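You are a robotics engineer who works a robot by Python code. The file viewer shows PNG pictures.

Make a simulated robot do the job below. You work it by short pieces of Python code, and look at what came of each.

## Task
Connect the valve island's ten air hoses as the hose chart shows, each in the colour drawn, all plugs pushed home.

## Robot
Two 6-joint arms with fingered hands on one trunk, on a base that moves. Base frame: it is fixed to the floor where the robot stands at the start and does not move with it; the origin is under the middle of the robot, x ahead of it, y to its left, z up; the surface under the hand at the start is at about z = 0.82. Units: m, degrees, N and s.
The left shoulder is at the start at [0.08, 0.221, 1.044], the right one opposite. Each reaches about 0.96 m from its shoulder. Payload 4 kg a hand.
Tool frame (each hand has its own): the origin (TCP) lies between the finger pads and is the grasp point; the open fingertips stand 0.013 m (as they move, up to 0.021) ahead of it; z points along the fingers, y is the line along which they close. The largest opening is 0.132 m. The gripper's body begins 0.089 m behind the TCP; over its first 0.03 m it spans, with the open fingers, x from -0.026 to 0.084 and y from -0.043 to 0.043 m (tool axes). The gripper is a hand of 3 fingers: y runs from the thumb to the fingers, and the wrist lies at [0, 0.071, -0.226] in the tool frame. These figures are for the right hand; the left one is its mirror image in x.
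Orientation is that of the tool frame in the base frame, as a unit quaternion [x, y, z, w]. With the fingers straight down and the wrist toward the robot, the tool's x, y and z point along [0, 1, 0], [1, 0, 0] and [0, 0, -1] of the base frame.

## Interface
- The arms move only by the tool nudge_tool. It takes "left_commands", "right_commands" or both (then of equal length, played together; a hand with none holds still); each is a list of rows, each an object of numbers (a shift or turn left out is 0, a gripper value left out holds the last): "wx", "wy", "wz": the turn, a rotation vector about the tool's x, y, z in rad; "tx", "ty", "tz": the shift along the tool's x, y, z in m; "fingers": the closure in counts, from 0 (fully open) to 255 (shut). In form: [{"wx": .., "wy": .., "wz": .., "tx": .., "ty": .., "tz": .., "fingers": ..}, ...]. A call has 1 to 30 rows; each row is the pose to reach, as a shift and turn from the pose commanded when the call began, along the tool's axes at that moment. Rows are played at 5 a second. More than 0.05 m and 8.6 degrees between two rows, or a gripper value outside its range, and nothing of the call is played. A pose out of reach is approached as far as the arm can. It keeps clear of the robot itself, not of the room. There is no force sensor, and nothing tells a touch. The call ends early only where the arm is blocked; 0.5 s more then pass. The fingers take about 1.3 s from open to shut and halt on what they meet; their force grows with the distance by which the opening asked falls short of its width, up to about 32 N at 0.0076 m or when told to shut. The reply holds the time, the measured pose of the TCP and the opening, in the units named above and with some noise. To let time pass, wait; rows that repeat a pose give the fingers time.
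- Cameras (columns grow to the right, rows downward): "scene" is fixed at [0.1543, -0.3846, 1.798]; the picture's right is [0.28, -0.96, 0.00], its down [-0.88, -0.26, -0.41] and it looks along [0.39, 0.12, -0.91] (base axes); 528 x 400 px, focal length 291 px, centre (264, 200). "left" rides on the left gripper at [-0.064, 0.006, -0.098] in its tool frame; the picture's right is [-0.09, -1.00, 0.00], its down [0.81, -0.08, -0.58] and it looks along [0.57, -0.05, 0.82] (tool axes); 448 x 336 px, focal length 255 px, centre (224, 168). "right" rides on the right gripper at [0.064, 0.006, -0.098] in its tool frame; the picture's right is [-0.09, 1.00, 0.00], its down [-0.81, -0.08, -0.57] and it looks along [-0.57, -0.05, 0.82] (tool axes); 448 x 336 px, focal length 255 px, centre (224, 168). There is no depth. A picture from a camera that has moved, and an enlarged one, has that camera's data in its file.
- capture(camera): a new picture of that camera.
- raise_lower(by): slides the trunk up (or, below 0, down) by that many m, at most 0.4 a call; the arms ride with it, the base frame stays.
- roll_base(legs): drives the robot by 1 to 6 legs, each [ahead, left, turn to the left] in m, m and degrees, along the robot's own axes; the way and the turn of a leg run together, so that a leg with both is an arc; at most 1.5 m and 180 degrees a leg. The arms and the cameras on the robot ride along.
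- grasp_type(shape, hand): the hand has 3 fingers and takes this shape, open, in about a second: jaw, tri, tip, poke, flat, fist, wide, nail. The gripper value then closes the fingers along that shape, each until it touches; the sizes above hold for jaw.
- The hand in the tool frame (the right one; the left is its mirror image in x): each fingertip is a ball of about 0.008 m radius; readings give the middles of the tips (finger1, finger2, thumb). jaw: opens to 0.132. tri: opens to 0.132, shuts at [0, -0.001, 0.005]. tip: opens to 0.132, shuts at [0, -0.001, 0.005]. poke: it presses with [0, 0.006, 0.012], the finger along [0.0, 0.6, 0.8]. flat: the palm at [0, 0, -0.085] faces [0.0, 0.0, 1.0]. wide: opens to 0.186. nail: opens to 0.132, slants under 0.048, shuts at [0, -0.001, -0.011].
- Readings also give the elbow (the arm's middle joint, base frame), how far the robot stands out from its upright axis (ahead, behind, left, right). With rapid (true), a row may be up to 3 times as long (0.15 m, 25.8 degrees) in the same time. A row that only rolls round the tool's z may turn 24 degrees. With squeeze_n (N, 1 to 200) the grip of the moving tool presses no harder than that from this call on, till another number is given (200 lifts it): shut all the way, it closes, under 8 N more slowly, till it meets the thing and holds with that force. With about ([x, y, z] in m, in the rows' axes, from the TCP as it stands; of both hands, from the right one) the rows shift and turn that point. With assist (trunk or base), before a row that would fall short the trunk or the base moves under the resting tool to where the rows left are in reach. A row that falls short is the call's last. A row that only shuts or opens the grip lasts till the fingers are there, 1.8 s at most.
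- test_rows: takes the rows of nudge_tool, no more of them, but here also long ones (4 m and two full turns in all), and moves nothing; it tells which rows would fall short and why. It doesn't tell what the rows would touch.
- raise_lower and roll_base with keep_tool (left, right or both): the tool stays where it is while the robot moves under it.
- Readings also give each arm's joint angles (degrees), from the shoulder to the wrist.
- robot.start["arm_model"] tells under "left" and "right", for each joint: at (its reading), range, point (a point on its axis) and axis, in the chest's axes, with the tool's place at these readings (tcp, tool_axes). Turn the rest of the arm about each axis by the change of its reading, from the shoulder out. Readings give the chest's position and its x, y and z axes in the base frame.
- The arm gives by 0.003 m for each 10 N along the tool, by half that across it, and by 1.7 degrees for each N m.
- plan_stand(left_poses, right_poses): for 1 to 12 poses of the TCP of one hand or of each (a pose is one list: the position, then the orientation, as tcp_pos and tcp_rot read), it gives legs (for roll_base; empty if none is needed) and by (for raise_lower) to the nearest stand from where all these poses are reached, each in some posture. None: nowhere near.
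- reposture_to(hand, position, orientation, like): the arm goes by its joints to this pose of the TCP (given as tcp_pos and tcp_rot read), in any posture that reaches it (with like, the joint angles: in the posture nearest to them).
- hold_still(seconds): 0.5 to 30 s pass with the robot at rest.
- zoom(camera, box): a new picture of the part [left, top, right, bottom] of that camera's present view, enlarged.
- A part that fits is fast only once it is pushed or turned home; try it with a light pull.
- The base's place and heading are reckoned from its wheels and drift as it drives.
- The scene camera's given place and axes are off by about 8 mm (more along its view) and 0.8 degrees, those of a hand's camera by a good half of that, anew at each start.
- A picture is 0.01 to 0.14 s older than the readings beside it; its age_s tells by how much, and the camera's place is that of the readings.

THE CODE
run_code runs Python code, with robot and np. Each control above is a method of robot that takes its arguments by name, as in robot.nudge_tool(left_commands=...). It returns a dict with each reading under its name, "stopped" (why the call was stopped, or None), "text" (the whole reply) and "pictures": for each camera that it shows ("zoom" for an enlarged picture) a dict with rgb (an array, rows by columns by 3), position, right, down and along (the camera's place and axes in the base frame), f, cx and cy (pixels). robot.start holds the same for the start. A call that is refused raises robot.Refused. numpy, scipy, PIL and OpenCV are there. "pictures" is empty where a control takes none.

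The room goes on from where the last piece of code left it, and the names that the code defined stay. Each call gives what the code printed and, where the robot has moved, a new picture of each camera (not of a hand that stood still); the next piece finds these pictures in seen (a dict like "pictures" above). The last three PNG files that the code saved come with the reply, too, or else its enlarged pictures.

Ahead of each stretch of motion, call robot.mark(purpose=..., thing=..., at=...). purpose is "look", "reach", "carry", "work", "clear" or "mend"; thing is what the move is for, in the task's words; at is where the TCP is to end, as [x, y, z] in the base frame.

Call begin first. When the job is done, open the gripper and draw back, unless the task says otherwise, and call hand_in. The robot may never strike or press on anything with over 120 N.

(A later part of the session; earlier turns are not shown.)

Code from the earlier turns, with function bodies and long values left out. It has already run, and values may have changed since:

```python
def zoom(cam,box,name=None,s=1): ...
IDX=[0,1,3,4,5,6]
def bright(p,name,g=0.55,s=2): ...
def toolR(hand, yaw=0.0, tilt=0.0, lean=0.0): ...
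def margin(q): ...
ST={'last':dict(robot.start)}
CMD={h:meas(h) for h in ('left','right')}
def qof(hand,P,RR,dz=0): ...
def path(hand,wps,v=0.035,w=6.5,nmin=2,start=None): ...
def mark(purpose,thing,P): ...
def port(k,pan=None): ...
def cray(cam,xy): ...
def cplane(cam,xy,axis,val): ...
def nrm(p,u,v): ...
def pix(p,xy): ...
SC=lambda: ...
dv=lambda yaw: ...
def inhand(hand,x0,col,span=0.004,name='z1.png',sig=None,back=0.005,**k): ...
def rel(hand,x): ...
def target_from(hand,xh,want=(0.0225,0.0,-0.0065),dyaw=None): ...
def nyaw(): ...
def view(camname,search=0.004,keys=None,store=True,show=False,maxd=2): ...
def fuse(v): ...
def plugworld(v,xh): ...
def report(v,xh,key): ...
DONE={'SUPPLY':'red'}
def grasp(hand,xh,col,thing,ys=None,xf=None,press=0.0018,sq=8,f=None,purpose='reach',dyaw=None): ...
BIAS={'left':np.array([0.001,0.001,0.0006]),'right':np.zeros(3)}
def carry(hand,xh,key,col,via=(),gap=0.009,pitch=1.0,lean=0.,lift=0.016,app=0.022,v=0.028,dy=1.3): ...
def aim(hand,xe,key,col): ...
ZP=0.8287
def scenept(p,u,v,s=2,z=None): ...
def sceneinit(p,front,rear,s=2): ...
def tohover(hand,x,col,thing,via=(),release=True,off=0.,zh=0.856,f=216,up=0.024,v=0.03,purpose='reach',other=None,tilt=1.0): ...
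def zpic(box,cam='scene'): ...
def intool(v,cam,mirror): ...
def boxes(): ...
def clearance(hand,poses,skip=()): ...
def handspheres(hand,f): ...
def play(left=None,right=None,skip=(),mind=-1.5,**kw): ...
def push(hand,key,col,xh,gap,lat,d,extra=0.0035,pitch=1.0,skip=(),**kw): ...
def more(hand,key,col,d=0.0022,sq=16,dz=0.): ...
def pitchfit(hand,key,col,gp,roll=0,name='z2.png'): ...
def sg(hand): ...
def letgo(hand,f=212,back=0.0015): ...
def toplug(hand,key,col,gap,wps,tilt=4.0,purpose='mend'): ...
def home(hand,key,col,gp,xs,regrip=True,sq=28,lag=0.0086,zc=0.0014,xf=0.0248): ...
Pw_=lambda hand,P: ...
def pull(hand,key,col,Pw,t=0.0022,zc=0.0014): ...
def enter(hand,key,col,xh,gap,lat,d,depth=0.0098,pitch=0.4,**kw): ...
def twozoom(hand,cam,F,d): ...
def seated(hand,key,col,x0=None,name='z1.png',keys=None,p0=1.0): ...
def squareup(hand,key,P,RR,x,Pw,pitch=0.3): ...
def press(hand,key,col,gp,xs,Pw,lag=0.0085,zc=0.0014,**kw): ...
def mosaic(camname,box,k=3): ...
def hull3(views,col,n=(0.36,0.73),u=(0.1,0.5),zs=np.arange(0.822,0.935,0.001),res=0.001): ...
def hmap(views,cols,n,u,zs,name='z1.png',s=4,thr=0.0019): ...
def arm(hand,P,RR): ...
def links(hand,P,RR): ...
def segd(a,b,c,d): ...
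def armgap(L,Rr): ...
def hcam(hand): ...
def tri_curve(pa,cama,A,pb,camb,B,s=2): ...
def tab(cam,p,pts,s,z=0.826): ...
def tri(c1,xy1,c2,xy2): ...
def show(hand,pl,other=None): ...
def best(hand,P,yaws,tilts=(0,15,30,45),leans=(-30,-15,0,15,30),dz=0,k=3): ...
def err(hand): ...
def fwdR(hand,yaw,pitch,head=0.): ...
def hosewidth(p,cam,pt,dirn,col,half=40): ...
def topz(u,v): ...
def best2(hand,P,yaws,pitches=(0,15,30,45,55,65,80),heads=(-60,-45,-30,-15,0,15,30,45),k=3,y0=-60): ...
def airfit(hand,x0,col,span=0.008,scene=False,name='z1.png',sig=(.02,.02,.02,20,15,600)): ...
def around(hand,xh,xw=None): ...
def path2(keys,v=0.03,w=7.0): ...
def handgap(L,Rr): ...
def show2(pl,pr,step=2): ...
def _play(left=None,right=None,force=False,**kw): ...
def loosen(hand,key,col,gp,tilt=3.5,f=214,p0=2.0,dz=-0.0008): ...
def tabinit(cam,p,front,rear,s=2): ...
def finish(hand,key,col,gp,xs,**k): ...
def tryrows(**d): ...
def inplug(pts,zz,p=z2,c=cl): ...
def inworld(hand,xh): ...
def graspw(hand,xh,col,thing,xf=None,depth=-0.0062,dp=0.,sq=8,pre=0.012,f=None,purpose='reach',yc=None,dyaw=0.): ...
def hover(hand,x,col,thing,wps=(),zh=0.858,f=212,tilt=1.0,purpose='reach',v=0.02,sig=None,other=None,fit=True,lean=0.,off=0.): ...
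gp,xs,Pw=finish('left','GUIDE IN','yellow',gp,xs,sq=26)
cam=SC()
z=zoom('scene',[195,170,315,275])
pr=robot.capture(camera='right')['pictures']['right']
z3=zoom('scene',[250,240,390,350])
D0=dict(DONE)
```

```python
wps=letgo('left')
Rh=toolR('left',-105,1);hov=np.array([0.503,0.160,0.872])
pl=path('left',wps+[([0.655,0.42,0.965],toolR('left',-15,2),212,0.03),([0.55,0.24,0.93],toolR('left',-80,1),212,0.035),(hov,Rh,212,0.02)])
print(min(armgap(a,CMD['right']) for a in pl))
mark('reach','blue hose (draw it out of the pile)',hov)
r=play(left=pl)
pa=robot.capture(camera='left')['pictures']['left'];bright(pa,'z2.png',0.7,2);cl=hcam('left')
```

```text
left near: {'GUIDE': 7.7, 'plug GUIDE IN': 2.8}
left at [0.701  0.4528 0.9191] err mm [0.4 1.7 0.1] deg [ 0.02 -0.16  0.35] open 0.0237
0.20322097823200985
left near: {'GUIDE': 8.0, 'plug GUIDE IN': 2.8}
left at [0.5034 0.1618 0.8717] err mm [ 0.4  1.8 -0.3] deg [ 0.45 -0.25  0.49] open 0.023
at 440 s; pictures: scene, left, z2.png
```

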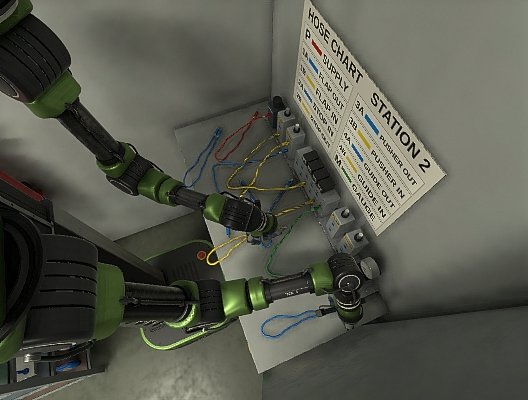

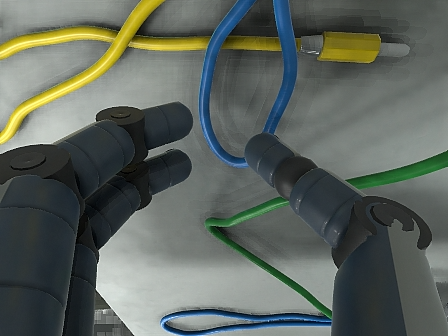

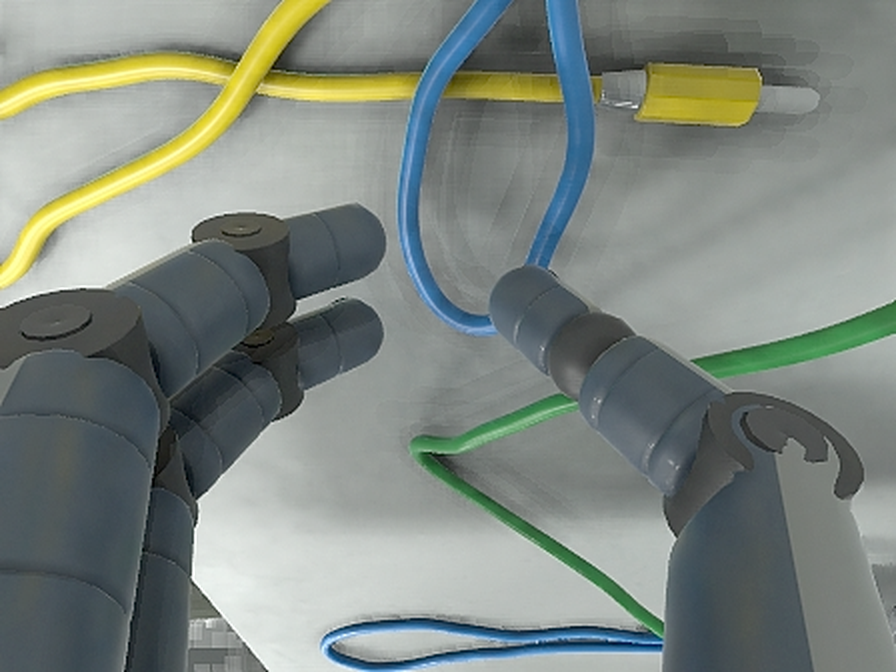

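```python
A=[(470,35),(432,85),(414,140),(408,200),(417,265),(445,310),(485,325),(545,245),(575,180),(578,110),(565,30)]
B=[(610,395),(592,432),(577,470),(571,510),(574,550),(590,578),(615,588),(638,578),(649,550),(651,500),(646,462),(628,425),(610,395)]
X=tri_curve(pa,cl,A[:7],z,cam,B[:8]);X2=tri_curve(pa,cl,A[7:],z,cam,B[6:])
for pt,dd in (((204,100),(0,1)),((207,70),(-0.2,1)),((287,90),(-0.2,1)),((170,43),(1,0))):
    c,w=hosewidth(pa,cl,pt,dd,'blue' if pt[0]>200 else 'yellow',12);o,d=cray(cl,nrm(pa,*c));print(pt,w,[(o+d*D/w).round(4) for D in (0.006,)])
```

```text
(470, 35) [0.5224 0.19   0.655 ] 0.0
(432, 85) [0.5076 0.1945 0.8106] 0.0
(414, 140) [0.5015 0.1839 0.8227] 0.9
(408, 200) [0.4985 0.1743 0.8401] 0.0
(417, 265) [0.5046 0.1802 0.888 ] 0.0
(445, 310) [0.5099 0.1823 0.9066] 0.0
(485, 325) [0.5152 0.1856 0.9162] 0.0
(545, 245) [0.5309 0.16   0.8477] 0.0
(575, 180) [0.537  0.1787 0.8567] 0.0
(578, 110) [0.5352 0.1958 0.8698] 0.2
(565, 30) [0.5474 0.1994 0.7915] 0.0
(204, 100) 0.024125912596949618 [array([0.4844, 0.1354, 0.7325])]
(207, 70) 0.03951479720674272 [array([0.5013, 0.1826, 0.8179])]
(287, 90) 0.04388580076061681 [array([0.5399, 0.1719, 0.8383])]
(170, 43) 0.03849816084526948 [array([0.4831, 0.1983, 0.8138])]
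at 440 s; pictures: none, as the robot has not moved
```

```python
print(tri(cl,nrm(pa,482/2,325/2),cam,nrm(z,612/2,588/2)))
zz=zoom('left',[170,10,330,180]);bright(zz,'z2.png',0.7,2);print(zz['rgb'].shape,zz['f'],zz['cx'],zz['cy'])
def wpt(p,cam_,uv,dd,col,D=None,zfix=None):
    c,w=hosewidth(p,cam_,uv,dd,col,30);o,d=cray(cam_,nrm(p,*c))
    if zfix: X=cplane(cam_,nrm(p,*c),2,zfix);return np.linalg.norm(X-o)*w
    return (o+d*D/w).round(4)
f2=lambda u,v:pix(zz,nrm(pa,u/2,v/2))
print([wpt(zz,cl,f2(u,v),(1,0),'yellow',zfix=0.825) for u,v in ((380,86),(500,86))])
for u,v,dd in ((432,85,(-.4,1)),(414,140,(-.15,1)),(408,200,(0,1)),(417,265,(.35,1)),(445,310,(1,.8)),(555,225,(-.4,1)),(575,170,(-.2,1)),(578,120,(0,1))): print(u,v,wpt(zz,cl,f2(u,v),dd,'blue',D=0.0055))
```

```text
(array([0.5072, 0.1363, 0.8429]), np.float64(0.009941795818598609))
(336, 448, 3) 504.3 172.6 312.3
[np.float64(0.005729431326870184), np.float64(0.006029594334853371)]
432 85 [0.5089 0.1979 0.8324]
414 140 [0.503  0.1868 0.8349]
408 200 [0.4977 0.1723 0.8345]
417 265 [0.4967 0.1549 0.8381]
445 310 [0.5023 0.1416 0.8421]
555 225 [0.5326 0.1671 0.8519]
575 170 [0.538  0.1792 0.8525]
578 120 [0.539  0.1898 0.8533]
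at 440 s; pictures: z2.png
```

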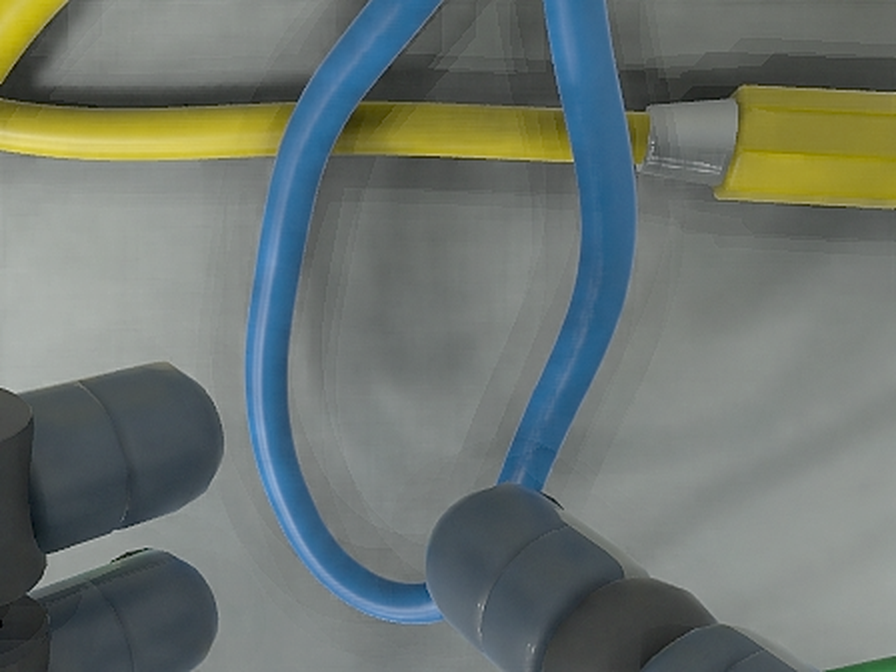

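```python
Q=[wpt(zz,cl,f2(u,v),dd,'blue',D=0.0059) for u,v,dd in ((545,245,(-.4,1)),(555,225,(-.4,1)),(567,195,(-.35,1)),(575,170,(-.2,1)),(578,120,(0,1)))];print(np.array(Q))
G=np.array([0.5355,0.166,0.8425]);Rg=toolR('left',-116,1)
g=G-BIAS['left']*[0.4,1.2,0]
mark('reach','blue hose (draw it out of the pile)',g)
r=play(left=path('left',[(g+[0,0,0.024],Rg,212,0.02),(g,Rg,212,0.008)])+[(g,Rg,250)]*2,squeeze_n=10);print(r['left_fingertips'])
zz=zoom('left',[130,70,310,250]);bright(zz,'z2.png',0.7,2)
```

```text
[[0.5315 0.1572 0.842 ]
 [0.5338 0.1633 0.8437]
 [0.5374 0.1704 0.8438]
 [0.5396 0.1764 0.8444]
 [0.5406 0.1877 0.8453]]
left at [0.5368 0.1652 0.842 ] err mm [ 1.7  0.4 -0.5] deg [ 0.42 -0.13  0.44] open 0.0034
[[-0.0112, 0.0088, 0.0051], [0.0122, 0.0101, 0.0056], [0.0004, -0.0098, 0.0039]]
at 443 s; pictures: scene, left, z2.png
```

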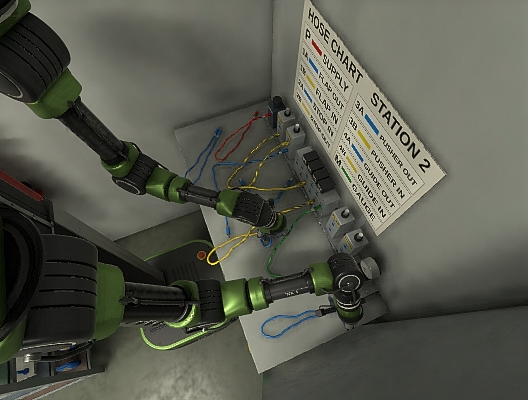

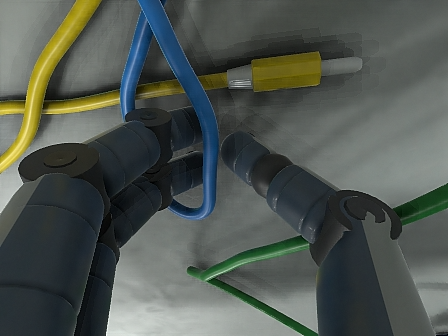

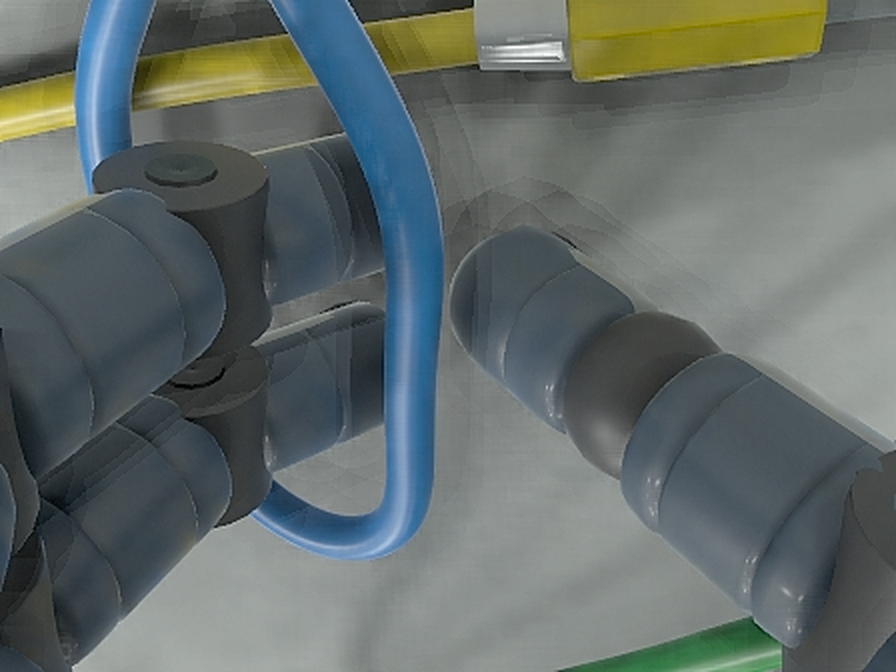

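```python
for P in ([0.52,0.16,1.02],[0.52,0.18,1.12],[0.52,0.22,1.2],[0.52,0.35,1.24],[0.54,0.52,1.24]):
    best2('left',P,(-115,-100,-85,-70),y0=-100,k=3)
```

```text
[0.52, 0.16, 1.02]
   ((21, -100, 0, 0, [-46.0, 11.0, 113.0, -22.0, -90.0, -151.0]), 0.2)
   ((21, -100, 0, -15, [-46.0, 11.0, 113.0, -22.0, -90.0, -151.0]), 0.2)
   ((21, -100, 0, 15, [-46.0, 11.0, 113.0, -22.0, -90.0, -151.0]), 0.2)
[0.52, 0.18, 1.12]
   ((15, -100, 15, 0, [-50.0, 12.0, 128.0, -33.0, -93.0, -157.0]), 0.22)
   ((16, -100, 15, -15, [-48.0, 10.0, 130.0, -30.0, -92.0, -156.0]), 0.22)
   ((13, -100, 15, 15, [-51.0, 13.0, 126.0, -36.0, -95.0, -159.0]), 0.22)
[0.52, 0.22, 1.2]
   ((13, -85, 30, 15, [-56.0, 14.0, 134.0, -58.0, -95.0, -157.0]), 0.23)
   ((15, -70, 30, 15, [-57.0, 16.0, 131.0, -68.0, -100.0, -145.0]), 0.22)
   ((13, -70, 30, 30, [-58.0, 19.0, 126.0, -71.0, -102.0, -150.0]), 0.21)
[0.52, 0.35, 1.24]
   ((14, -70, 65, 45, [-56.0, 1.0, 133.0, -96.0, -79.0, -156.0]), 0.22)
   ((14, -70, 80, 30, [-56.0, -12.0, 133.0, -112.0, -67.0, -125.0]), 0.24)
   ((20, -70, 80, 45, [-57.0, -5.0, 127.0, -110.0, -72.0, -145.0]), 0.22)
[0.54, 0.52, 1.24]
   ((15, -115, 80, -45, [46.0, -11.0, 132.0, 108.0, -65.0, 136.0]), 0.44)
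   ((15, -115, 80, -60, [46.0, -3.0, 127.0, 105.0, -71.0, 157.0]), 0.44)
   ((11, -100, 80, -45, [45.0, -13.0, 136.0, 98.0, -59.0, 153.0]), 0.44)
at 443 s; pictures: none, as the robot has not moved
```

```python
for P in ([0.55,0.25,1.2],[0.55,0.35,1.2],[0.58,0.48,1.2],[0.6,0.55,1.2]):
    best2('left',P,(-70,-55,-40,-25,-10,5,20,35),y0=-50,k=3,heads=(-30,-15,0,15,30,45,60))
```

```text
[0.55, 0.25, 1.2]
   ((13, -55, 30, 0, [-49.0, 16.0, 134.0, -64.0, -102.0, -132.0]), 0.27)
   ((13, -55, 30, 15, [-51.0, 18.0, 129.0, -70.0, -102.0, -136.0]), 0.25)
   ((15, -70, 30, 15, [-50.0, 15.0, 132.0, -62.0, -97.0, -147.0]), 0.26)
[0.55, 0.35, 1.2]
   ((13, -55, 30, 45, [-42.0, 15.0, 133.0, -71.0, -102.0, -153.0]), 0.3)
   ((14, -40, 45, 30, [-48.0, 7.0, 133.0, -86.0, -96.0, -126.0]), 0.27)
   ((17, -55, 45, 45, [-48.0, 9.0, 130.0, -84.0, -92.0, -146.0]), 0.26)
[0.58, 0.48, 1.2]
   ((14, -40, 30, 60, [-22.0, 15.0, 133.0, -67.0, -100.0, -154.0]), 0.39)
   ((12, -25, 30, 45, [-22.0, 14.0, 134.0, -71.0, -103.0, -138.0]), 0.4)
   ((12, -55, 45, 60, [-27.0, 6.0, 134.0, -71.0, -85.0, -160.0]), 0.37)
[0.6, 0.55, 1.2]
   ((14, -40, 30, 60, [-10.0, 15.0, 133.0, -58.0, -94.0, -157.0]), 0.44)
   ((13, -25, 30, 45, [-9.0, 14.0, 134.0, -61.0, -98.0, -140.0]), 0.44)
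   ((16, -25, 30, 60, [-11.0, 17.0, 130.0, -67.0, -99.0, -145.0]), 0.43)
at 443 s; pictures: none, as the robot has not moved
```

```python
pl=path('left',[([0.533,0.162,0.87],toolR('left',-115,1),255,0.012),([0.527,0.155,0.96],toolR('left',-108,1),255,0.02),([0.525,0.165,1.06],fwdR('left',-95,8,0),255,0.02)])
show('left',pl[::3]+pl[-1:]);print(tryrows(left=pl)[:300])
mark('carry','blue hose (draw it out of the pile)',pl[-1][0])
r=play(left=pl);print(r['left_fingertips'])
z=zoom('scene',[190,140,335,280]);bright(z,'z1.png',0.7,2)
```

```text
[0.535 0.164 0.846] [ -41.    5.   92.  -11.  -58. -162.] 10 {}
[0.532 0.161 0.882] [ -42.    5.   97.  -12.  -64. -160.] 12 {}
[0.528 0.156 0.941] [ -43.    7.  105.  -15.  -75. -156.] 16 {}
[0.526 0.157 0.999] [ -46.    9.  112.  -22.  -83. -152.] 20 {}
[0.525 0.164 1.052] [ -48.   11.  118.  -30.  -90. -149.] 23 {}
[0.525 0.165 1.06 ] [ -49.   11.  119.  -31.  -91. -148.] 24 {}
every row is in reach
left fingertips at the last pose, as now bent (base frame): [[0.465, -0.291, 1.053], [0.444, -0.304, 1.052], [0.465, -0.313, 1.056]]
left at [0.5253 0.1659 1.0584] err mm [ 0.3  0.9 -1.6] deg [ 0.17 -0.11  0.16] open 0.0001
[[-0.0126, 0.0022, 0.0055], [0.0115, 0.0047, 0.0035], [-0.0008, -0.0028, 0.0022]]
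at 447 s; pictures: scene, left, z1.png
```

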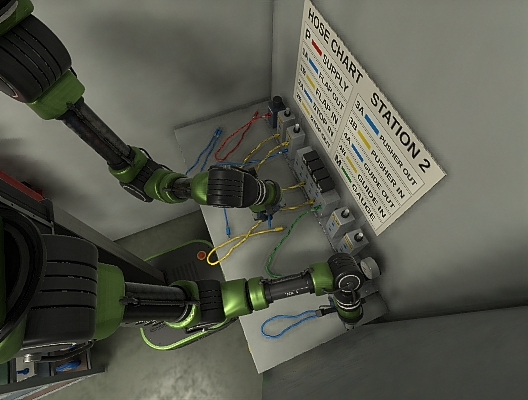

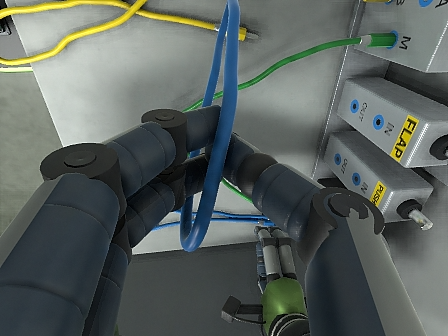

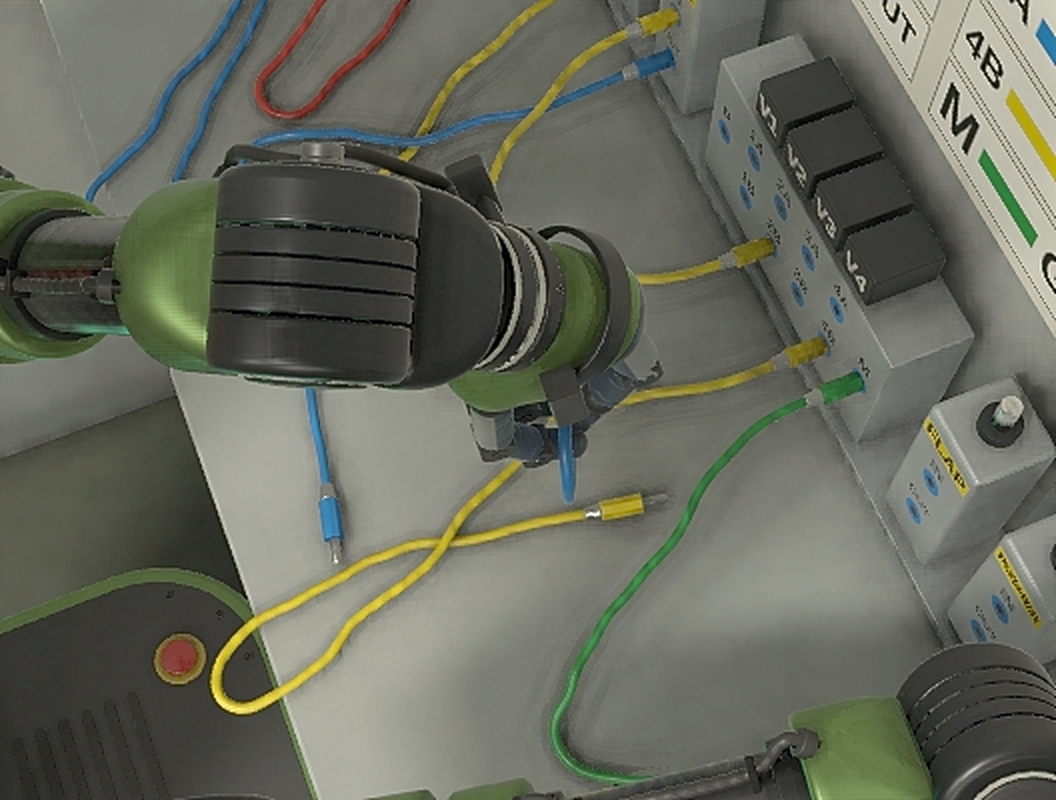

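```python
pl=path('left',[([0.535,0.185,1.14],fwdR('left',-80,20,8),255,0.02),([0.548,0.22,1.205],fwdR('left',-66,31,16),255,0.02)])
show('left',pl[::3]+pl[-1:]);print(tryrows(left=pl)[:30])
mark('carry','blue hose (draw it out of the pile)',pl[-1][0])
r=play(left=pl);print(r['left_fingertips'])
z=zoom('scene',[190,140,335,280]);bright(z,'z1.png',0.7,2)
```

```text
[0.526 0.166 1.068] [ -49.   12.  119.  -33.  -92. -148.] 23 {}
[0.532 0.178 1.119] [ -52.   14.  123.  -45.  -96. -145.] 19 {}
[0.54  0.198 1.17 ] [ -54.   17.  126.  -59.  -98. -143.] 17 {}
[0.548 0.22  1.205] [ -54.   19.  127.  -68.  -98. -142.] 17 {}
[0.548 0.22  1.205] [ -54.   19.  127.  -68.  -98. -142.] 17 {}
every row is in reach
left fin
left at [0.5482 0.2182 1.2035] err mm [ 0.2 -1.8 -1.5] deg [ 0.15 -0.14  0.02] open 0.0001
[[-0.0126, 0.0022, 0.0055], [0.0115, 0.0047, 0.0035], [-0.0008, -0.0028, 0.0022]]
at 450 s; pictures: scene, left, z1.png
```

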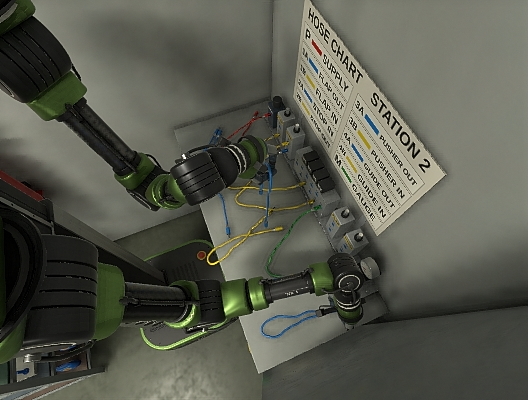

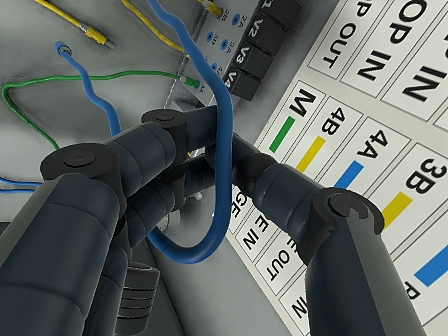

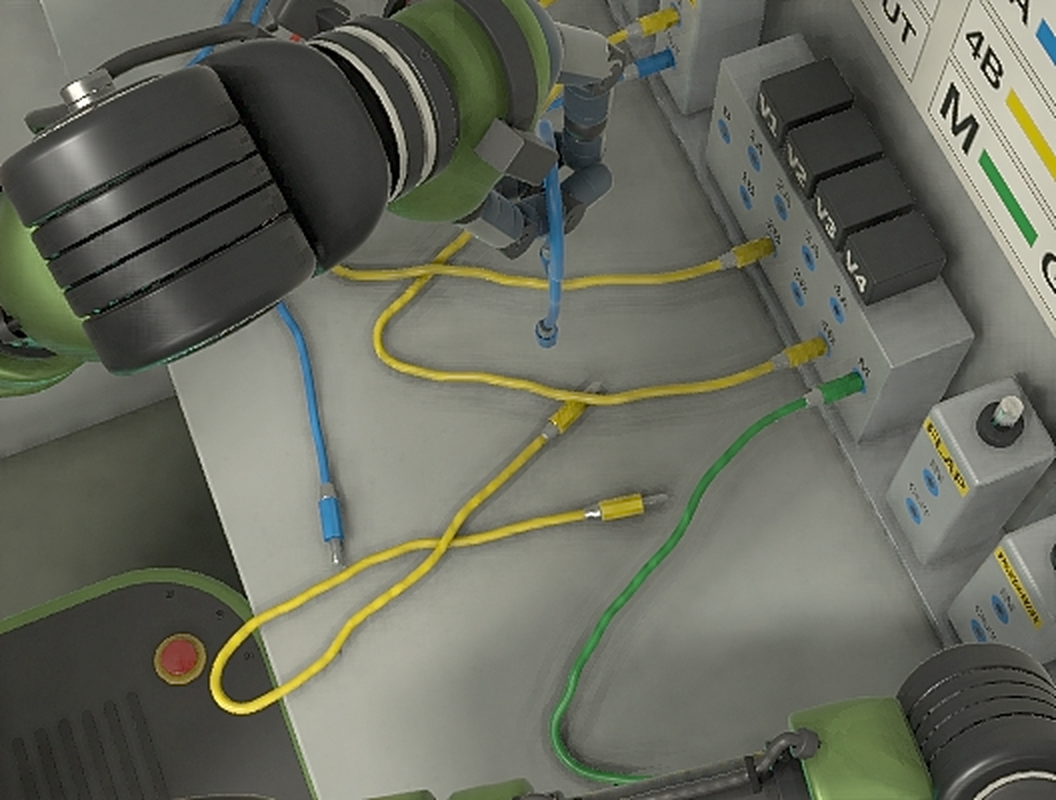

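```python
pa=seen['left'];cl=hcam('left')
print(tri(cl,nrm(pa,62,50),cam,nrm(z,545/2,335/2)))
pl=path('left',[([0.555,0.36,1.225],fwdR('left',-50,45,40),255,0.025),([0.56,0.52,1.225],fwdR('left',-30,42,58),255,0.025)])
show('left',pl[::2]+pl[-1:]);print(tryrows(left=pl)[:30])
tab(cam,z,[(580,402),(555,425),(545,437),(598,385),(560,397),(530,390),(600,400),(640,505),(602,511),(445,543),(675,550),(640,588),(600,645),(700,495),(735,445)],2,0.829)
```

```text
(array([0.516 , 0.2055, 1.07  ]), np.float64(0.025100145577631936))
[0.549 0.23  1.207] [ -54.   18.  128.  -69.  -98. -143.] 17 {}
[0.551 0.273 1.216] [ -52.   16.  130.  -75.  -97. -144.] 17 {}
[0.553 0.321 1.223] [ -49.   13.  132.  -80.  -94. -145.] 15 {}
[0.555 0.369 1.225] [ -45.   10.  134.  -84.  -92. -144.] 13 {}
[0.557 0.418 1.225] [ -39.    9.  136.  -83.  -93. -145.] 11 {}
[0.559 0.466 1.225] [ -31.    9.  137.  -82.  -93. -145.] 10 {}
[0.56  0.51  1.225] [ -24.    9.  138.  -80.  -93. -146.] 9 {}
[0.56  0.52  1.225] [ -23.    9.  138.  -79.  -93. -146.] 9 {}
every row is in reach
left fin
(580, 402) [0.577 0.259 0.829]
(555, 425) [0.556 0.251 0.829]
(545, 437) [0.547 0.246 0.829]
(598, 385) [0.592 0.265 0.829]
(560, 397) [0.567 0.267 0.829]
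(530, 390) [0.551 0.279 0.829]
(600, 400) [0.589 0.255 0.829]
(640, 505) [0.583 0.181 0.829]
(602, 511) [0.56  0.187 0.829]
(445, 543) [0.463 0.206 0.829]
(675, 550) [0.591 0.146 0.829]
(640, 588) [0.561 0.133 0.829]
(600, 645) [0.524 0.11  0.829]
(700, 495) [0.62  0.172 0.829]
(735, 445) [0.655 0.194 0.829]
at 455 s; pictures: scene
```

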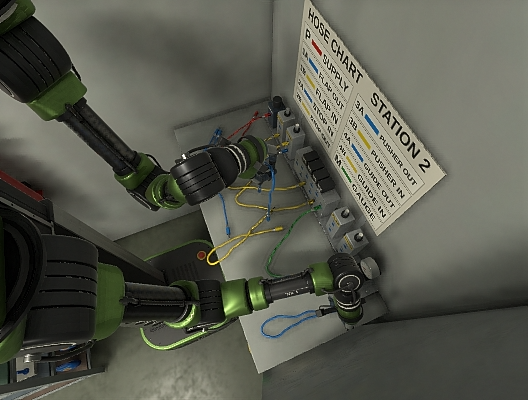

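```python
xy=np.array([0.578,0.2595,ZP,22,0,0])
g=xy[:3]-0.029*dv(22);hov=np.r_[g[:2],0.864]-BIAS['right'];Rh=toolR('right',22,1)
pr_=path('right',[([0.60,-0.125,0.915],toolR('right',-3,2),212,0.02),([0.555,0.05,0.925],toolR('right',8,1),212,0.03),([0.548,0.22,0.895],toolR('right',20,1),212,0.03),(hov,Rh,212,0.015)])
n=len(pr_);plL=pl+[pl[-1]]*(n-len(pl))
print(len(pl),n);show2(plL,pr_,3);print(tryrows(left=plL,right=pr_)[:40])
```

```text
14 19
[0.55 0.23 1.21] [ -69.  -98. -143.] 17 | [ 0.62 -0.13  0.88] [ -39.  -91. -100.] 24 | d 0.49 gap 0.23 hg 0.23 {}
[0.55 0.3  1.22] [ -78.  -96. -145.] 16 | [ 0.59 -0.12  0.92] [ -40.  -97. -106.] 18 | d 0.51 gap 0.26 hg 0.26 {}
[0.56 0.37 1.23] [ -84.  -92. -144.] 13 | [ 0.57 -0.03  0.92] [ -41. -102. -104.] 13 | d 0.50 gap 0.29 hg 0.20 {}
[0.56 0.44 1.23] [ -82.  -93. -145.] 10 | [0.55 0.06 0.92] [ -42. -108.  -98.] 7 | d 0.48 gap 0.26 hg 0.16 {}
[0.56 0.51 1.23] [ -80.  -93. -146.] 9 | [0.55 0.16 0.91] [ -42. -111.  -90.] 4 | d 0.47 gap 0.23 hg 0.13 {}
[0.56 0.52 1.23] [ -79.  -93. -146.] 9 | [0.55 0.23 0.89] [ -41. -109.  -85.] 6 | d 0.44 gap 0.20 hg 0.13 {}
[0.56 0.52 1.23] [ -79.  -93. -146.] 9 | [0.55 0.25 0.86] [ -40. -105.  -82.] 10 | d 0.45 gap 0.21 hg 0.14 {}
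[0.56 0.52 1.23] [ -79.  -93. -146.] 9 | [0.55 0.25 0.86] [ -40. -105.  -82.] 10 | d 0.45 gap 0.21 hg 0.14 {}
every row is in reach
left fingertips at
at 459 s; pictures: scene
```

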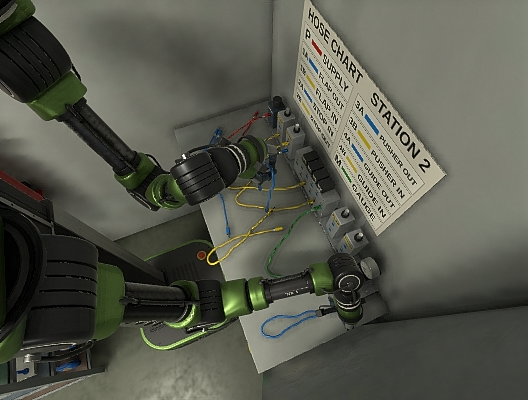

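```python
pr_=path('right',[([0.60,-0.125,0.915],toolR('right',-3,3),212,0.02),([0.565,0.05,0.918],toolR('right',8,5),212,0.03),([0.552,0.21,0.89],toolR('right',19,4),212,0.03),(hov,Rh,212,0.015)])
mark('reach','yellow hose plug (uncross the hose)',hov)
r=play(left=pl,right=pr_)
xh=inhand('right',rel('right',xy),'yellow',span=0.008,sig=[.02,.02,.002,20,.5,600],back=0.008);xw=inworld('right',xh);print(xw)
pa=robot.capture(camera='right')['pictures']['right'];bright(pa,'z2.png',0.7,2);cr=hcam('right')
```

```text
left at [0.5584 0.5202 1.2249] err mm [-1.6  0.2 -0.1] deg [ 0.12 -0.24  0.08] open 0.0001
right at [0.5494 0.2492 0.8648] err mm [-2.5  2.4 -0.2] deg [-0.33  0.1  -0.33] open 0.0229
plug [ 0.0297 -0.0009 -0.0366] yaw 2.3 pitch -0.7 roll -20 n [97, 36, 25] med res 0.13 score 0.8
[  0.5778   0.2594   0.8286  24.001    0.0519 -20.4535]
at 468 s; pictures: scene, right, left, z1.png, z2.png
```

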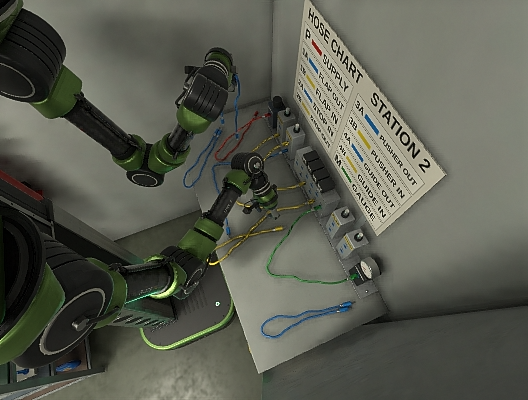

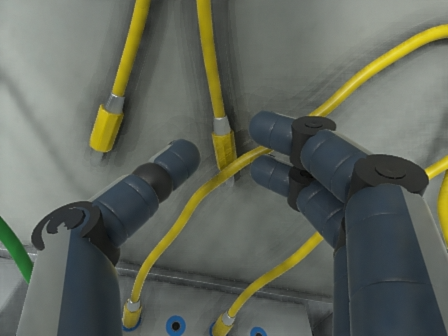

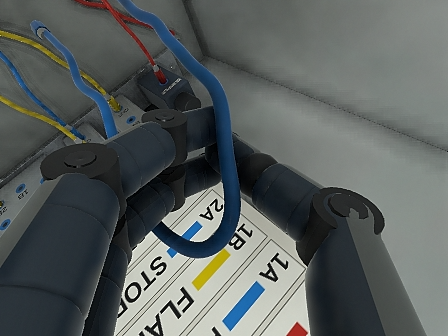

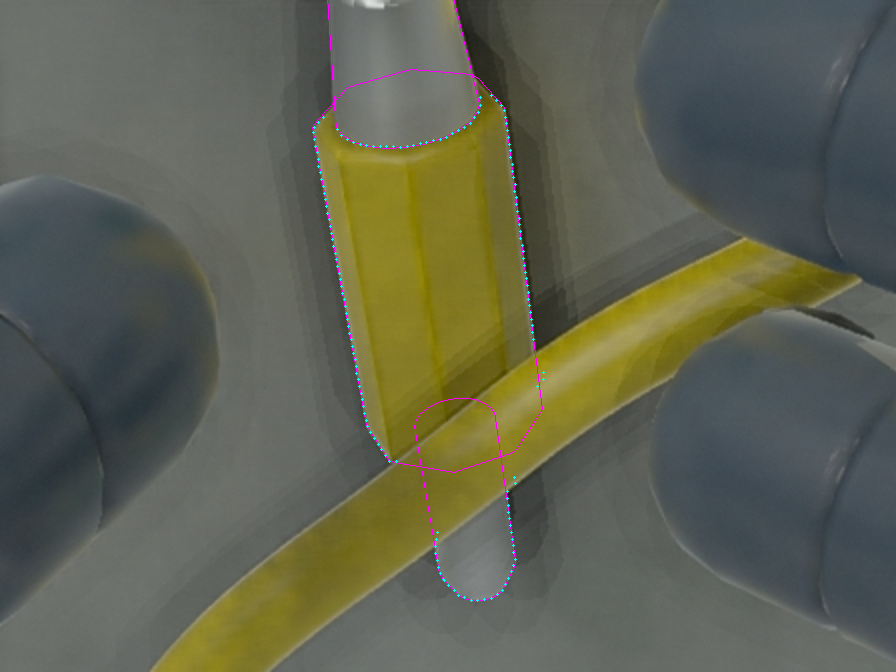

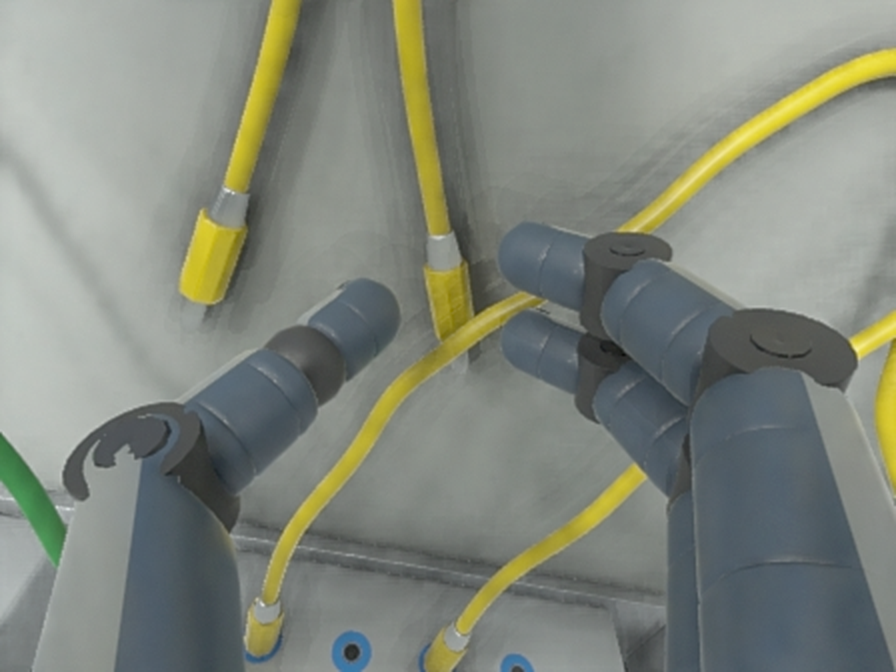

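```python
F=xw[:3];yw=xw[3];inplug([(400,385),(455,340),(500,315),(540,297),(640,230)],0.837,pa,cr)
g,Rg=target_from('right',xh,(0.025,-0.0007,-0.0068));g=g-[0,0,0.0016];dd=dv(yw)
mark('reach','yellow hose plug (uncross the hose)',g)
r=play(right=path('right',[(g-dd*0.018+[0,0,0.014],Rg,214,0.014),(g-dd*0.014+[0,0,0.003],Rg,214,0.007),(g,Rg,214,0.006)])+[(g,Rg,255)]*2,squeeze_n=8);print(r['right_fingertips'])
xh=inhand('right',[0.025,-0.0007,-0.0068,0,-1,xh[5]],'yellow',span=0.004,dyaw=8,sig=[.01,.01,.001,10,1,600])
```

```text
(400, 385) [0.5955 0.2464 0.837 ] along 10.9 left -19.1
(455, 340) [0.573  0.2582 0.837 ] along -4.9 left 0.9
(500, 315) [0.5605 0.2682 0.837 ] along -12.3 left 15.1
(540, 297) [0.5514 0.277  0.837 ] along -17.0 left 26.8
(640, 230) [0.5248 0.2941 0.837 ] along -34.3 left 53.2
right at [0.5568 0.2516 0.8346] err mm [-0.4  3.9  0.9] deg [-0.26  0.16  0.07] open 0.0059
[[0.0113, 0.0113, 0.0055], [-0.0121, 0.0143, 0.0059], [0.0004, -0.0129, 0.0038]]
plug [ 0.0226  0.0012 -0.006 ] yaw 0.1 pitch 0.0 roll 15 n [63, 28, 21] med res 0.34 score 0.71
at 473 s; pictures: scene, right, z1.png
```

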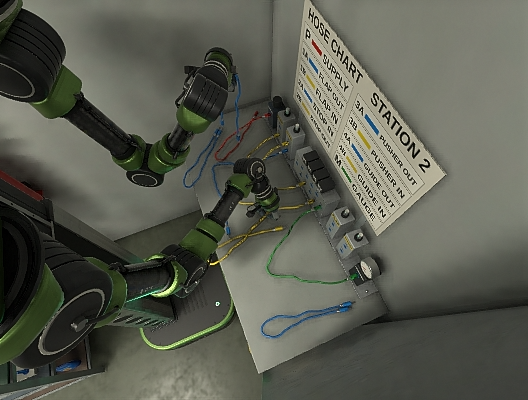

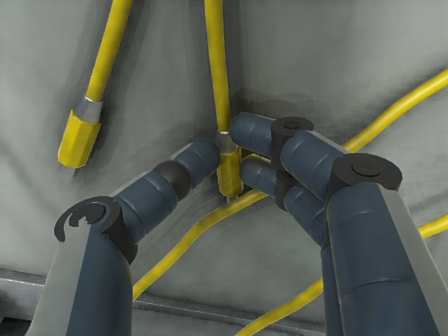

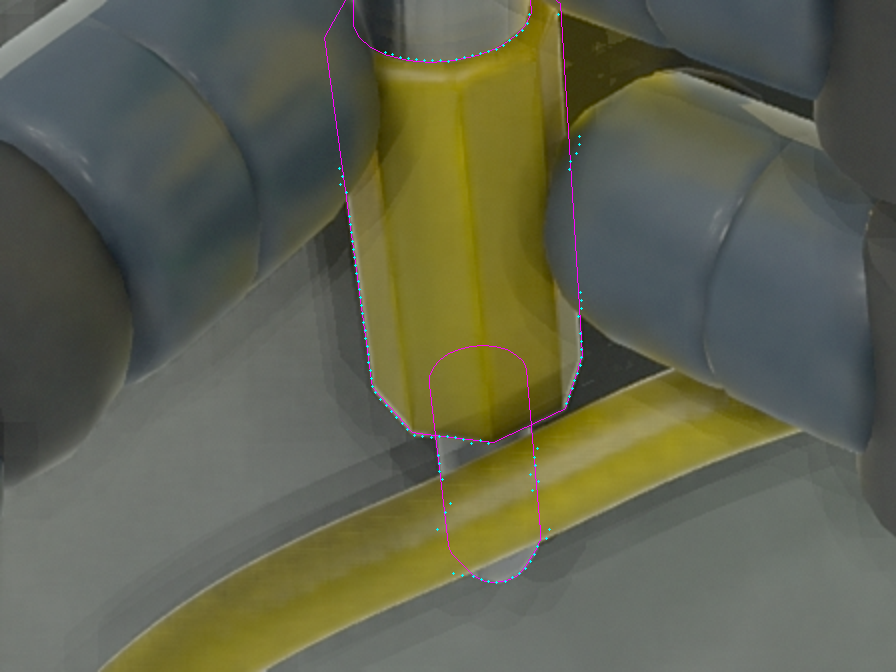

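```python
P0,R0=CMD['right'];Rd=toolR('right',-1,1);Pd=np.array([0.556,0.080,0.8352])
pl=path('right',[(P0+[-0.001,-0.014,0.004],toolR('right',21,1),255,0.006),(P0+[-0.001,-0.032,0.010],toolR('right',17,1),255,0.009),([0.561,0.18,0.868],toolR('right',6,2),255,0.018),([0.558,0.105,0.866],toolR('right',-4,2),255,0.018),(Pd+[0,0,0.008],Rd,255,0.012),(Pd,Rd,255,0.005)])
mark('carry','yellow hose plug (uncross the hose)',Pd)
r=play(right=pl);print(r['right_fingertips'])
```

```text
right at [0.5564 0.0814 0.8358] err mm [0.4 1.4 0.6] deg [-0.36  0.19  0.05] open 0.0057
[[0.0122, 0.0114, 0.0043], [-0.012, 0.0132, 0.006], [0.0003, -0.0098, 0.004]]
at 477 s; pictures: scene, right
```

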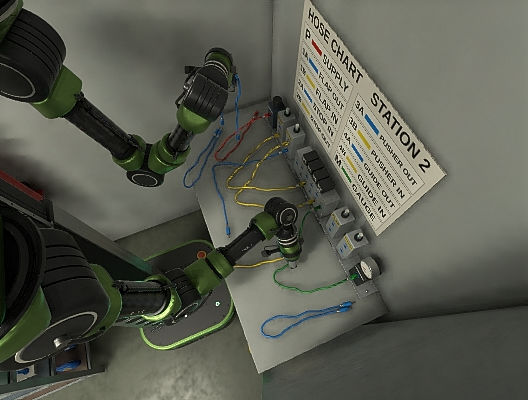

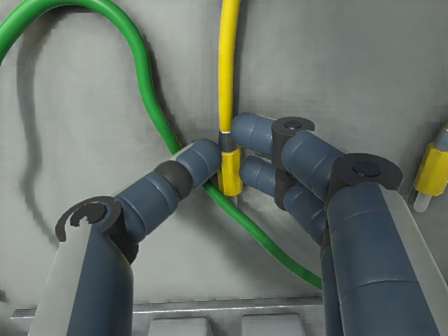

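```python
pa=seen['right'];cr=hcam('right');xr=tabinit(cr,pa,(428,192),(441,152),1);print(xr)
mark('clear','yellow hose plug',Pd+[0,0,0.04])
play(right=[(Pd,Rd,208),(Pd,Rd,208)])
xh=hover('right',xr,'yellow','yellow hose plug for 3B',[(Pd+[0,0.003,0.03],Rd,208,0.014),([0.560,0.12,0.885],toolR('right',-5,2),212,0.02)],zh=0.860);print(inworld('right',xh))
z=zoom('scene',[200,190,345,330]);bright(z,'z2.png',0.7,2)
```

```text
[0.5921 0.1866 0.8287 6.9554 0.     0.    ]
right at [0.5563 0.0819 0.8359] err mm [0.3 1.9 0.7] deg [-0.32  0.09  0.15] open 0.0265
right at [0.5715 0.1853 0.8608] err mm [-1.1  3.  -0.2] deg [-0.04  0.38 -0.26] open 0.0233
plug [ 0.0172  0.0019 -0.0301] yaw -5.7 pitch -0.1 roll 14 n [133, 47, 25] med res 0.22 score 0.91
[ 0.5887  0.1892  0.8309  1.0428  0.4734 13.8503]
at 481 s; pictures: scene, right, z1.png, z2.png
```

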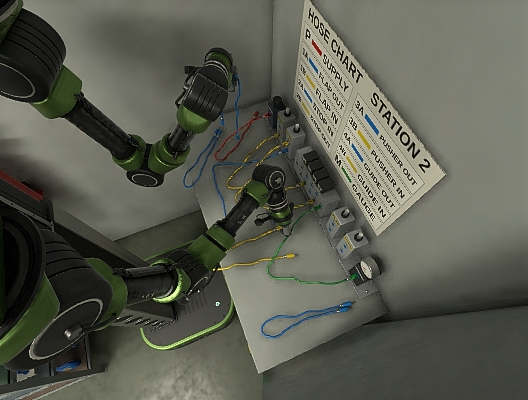

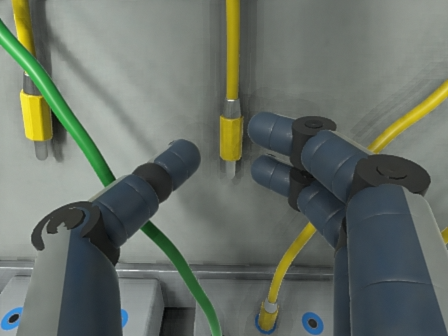

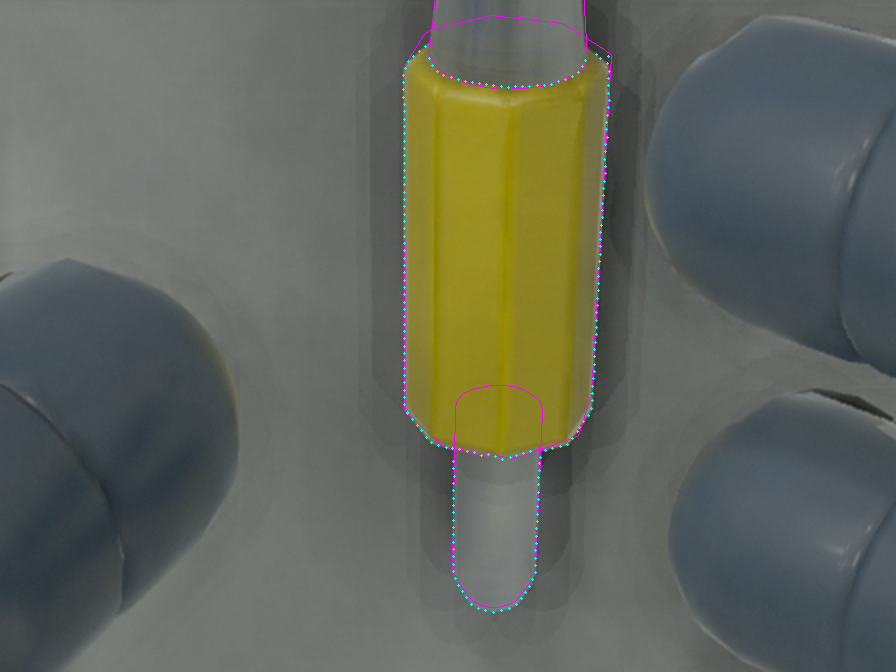

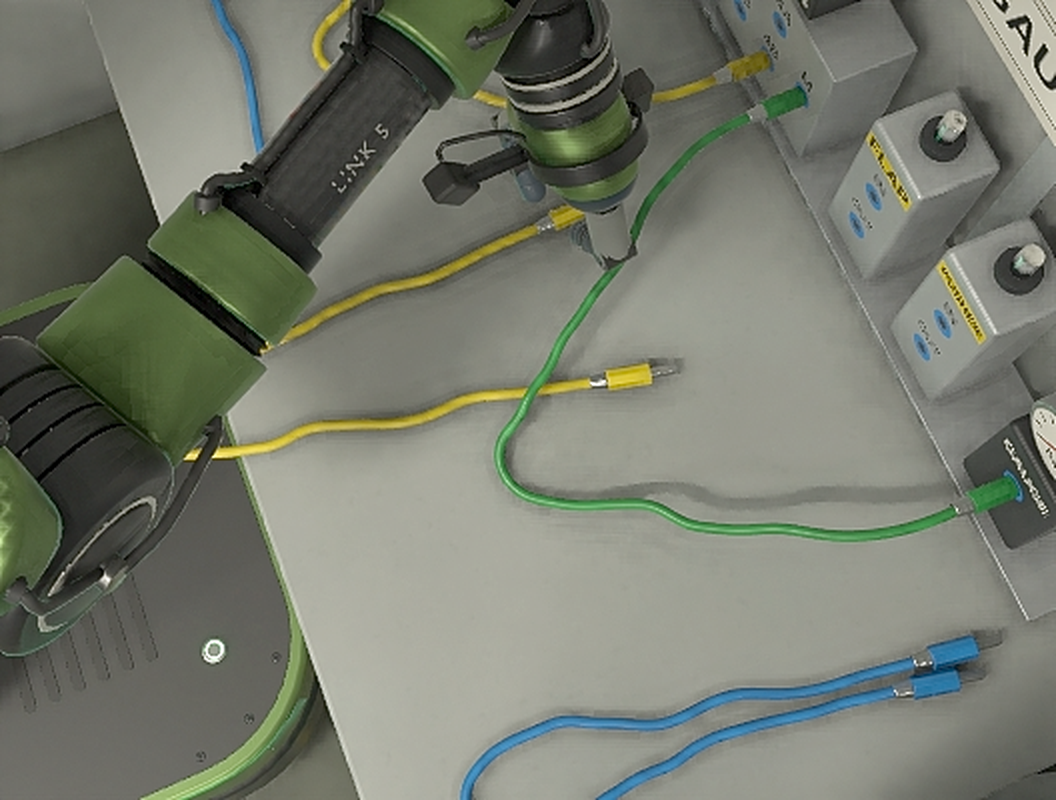

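```python
xh=grasp('right',xh,'yellow','yellow hose plug for 3B',press=0.0026);print(xh)
```

```text
right at [0.5687 0.1887 0.8348] err mm [-0.6  2.1 -0.2] deg [-0.49  0.13  0.05] open 0.0085
[[0.0121, 0.0119, 0.0051], [-0.0116, 0.0134, 0.0048], [-0.0008, -0.0107, 0.0027]]
plug [ 0.022   0.0006 -0.0062] yaw -2.0 pitch -0.1 roll 12 n [87, 41, 1] med res 0.32 score 0.8
[ 0.022   0.0006 -0.0062 -1.9759 -0.0528 12.0919]
at 484 s; pictures: scene, right, z1.png
```

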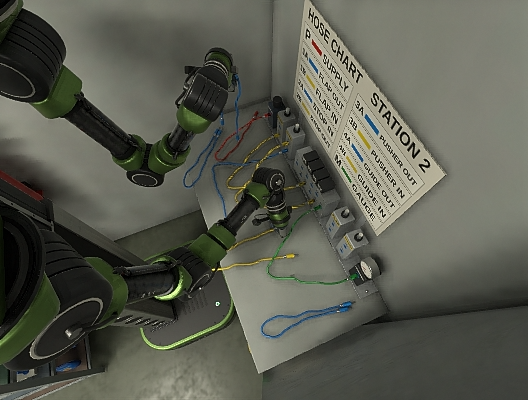

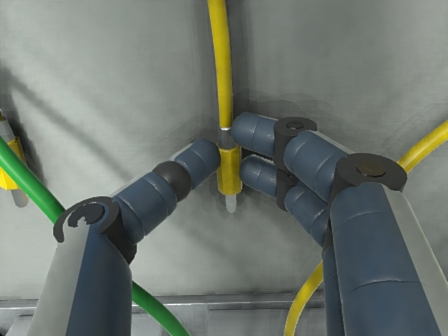

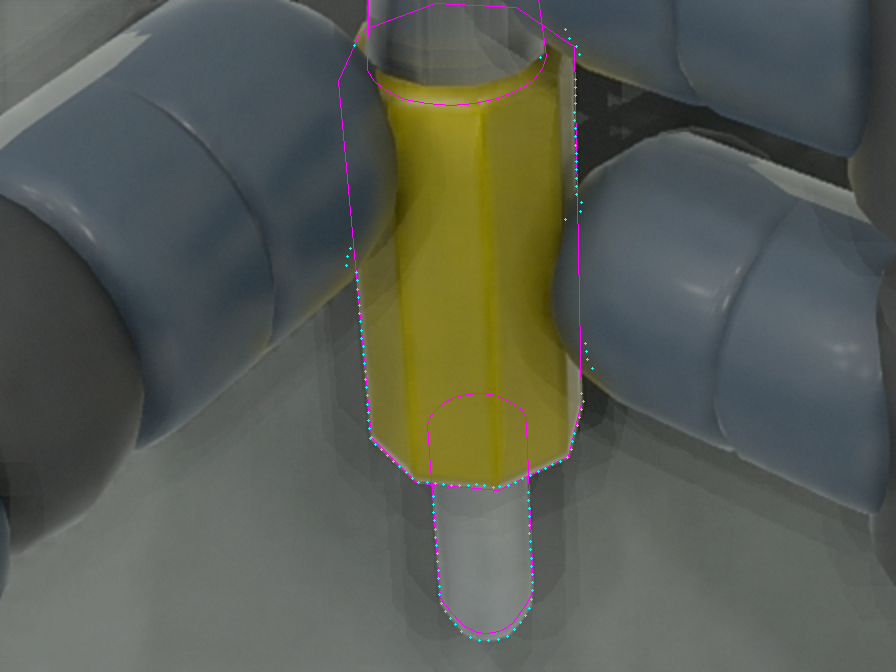

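```python
def refit(hand,xh,col,name='z1.png'):
    b=None
    for dp in (0,3,-3,6):
        x0=xh+np.r_[0,0,0.0003*dp,0,dp,0];x=inhand(hand,x0,col,span=0,name=None,sig=[.004,.003,.0012,5,3,600],quiet=True)
        n=[len(e) for E,_ in ST['Es'] for e in E.values()];s=min(n[2],20)*3+sum(n)
        if b is None or s>b[0]: b=(s,x)
    return inhand(hand,b[1],col,span=0,name=name,sig=[.004,.003,.001,5,3,600])
def aim(hand,xe,key,col):
    xh=inhand(hand,xe,col,span=0.003,dyaw=6,sig=[.003,.002,.0007,4,1,600],name=None,quiet=True);xh=refit(hand,xh,col)
    v=view(hand,0.004,show=True);fuse(v);gap,lat,d=report(v,xh,key)
    return xh,gap,lat,d
xh=refit('right',xh,'yellow',None)
via=[([0.585,0.205,0.885],toolR('right',10,4)),([0.625,0.25,0.888],toolR('right',10,3))]
xh,gap,lat,d=carry('right',xh,'3B','yellow',via=via,dy=0.0,v=0.018,app=0.018)
z=zoom('scene',[200,190,345,330]);bright(z,'z2.png',0.7,2)
```

```text
plug [ 0.0215  0.0006 -0.0055] yaw -2.1 pitch 3.0 roll 12 n [85, 43, 21] med res 0.32 score None
right near: {'valves': 12.6, 'plug 2B': 6.2, 'plug 4B': 2.5}
right at [0.6785 0.2587 0.8733] err mm [-1.4  2.5 -1. ] deg [-0.32  0.17 -0.01] open 0.0084
[[0.0121, 0.0119, 0.0051], [-0.0116, 0.0134, 0.0048], [-0.0008, -0.0107, 0.0027]]
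plug [ 0.0221  0.0007 -0.0061] yaw -2.1 pitch 4.1 roll 12 n [85, 44, 21] med res 0.36 score None
right {'2A': [-0.82, -1.0, 8.527, 61], '3A': [-1.03, -1.06, 8.564, 119], '3B': [-0.83, -1.17, 8.537, 111], '4A': [-1.14, -1.07, 8.544, 87]}
3B tip gap 8.5 mm, off u 0.60 z -0.17, yaw -0.0 pitch 1.9; body gap 24.2 | hand-cmd [-0.8  2.5 -0.9]
at 488 s; pictures: scene, right, z1.png, z2.png
```

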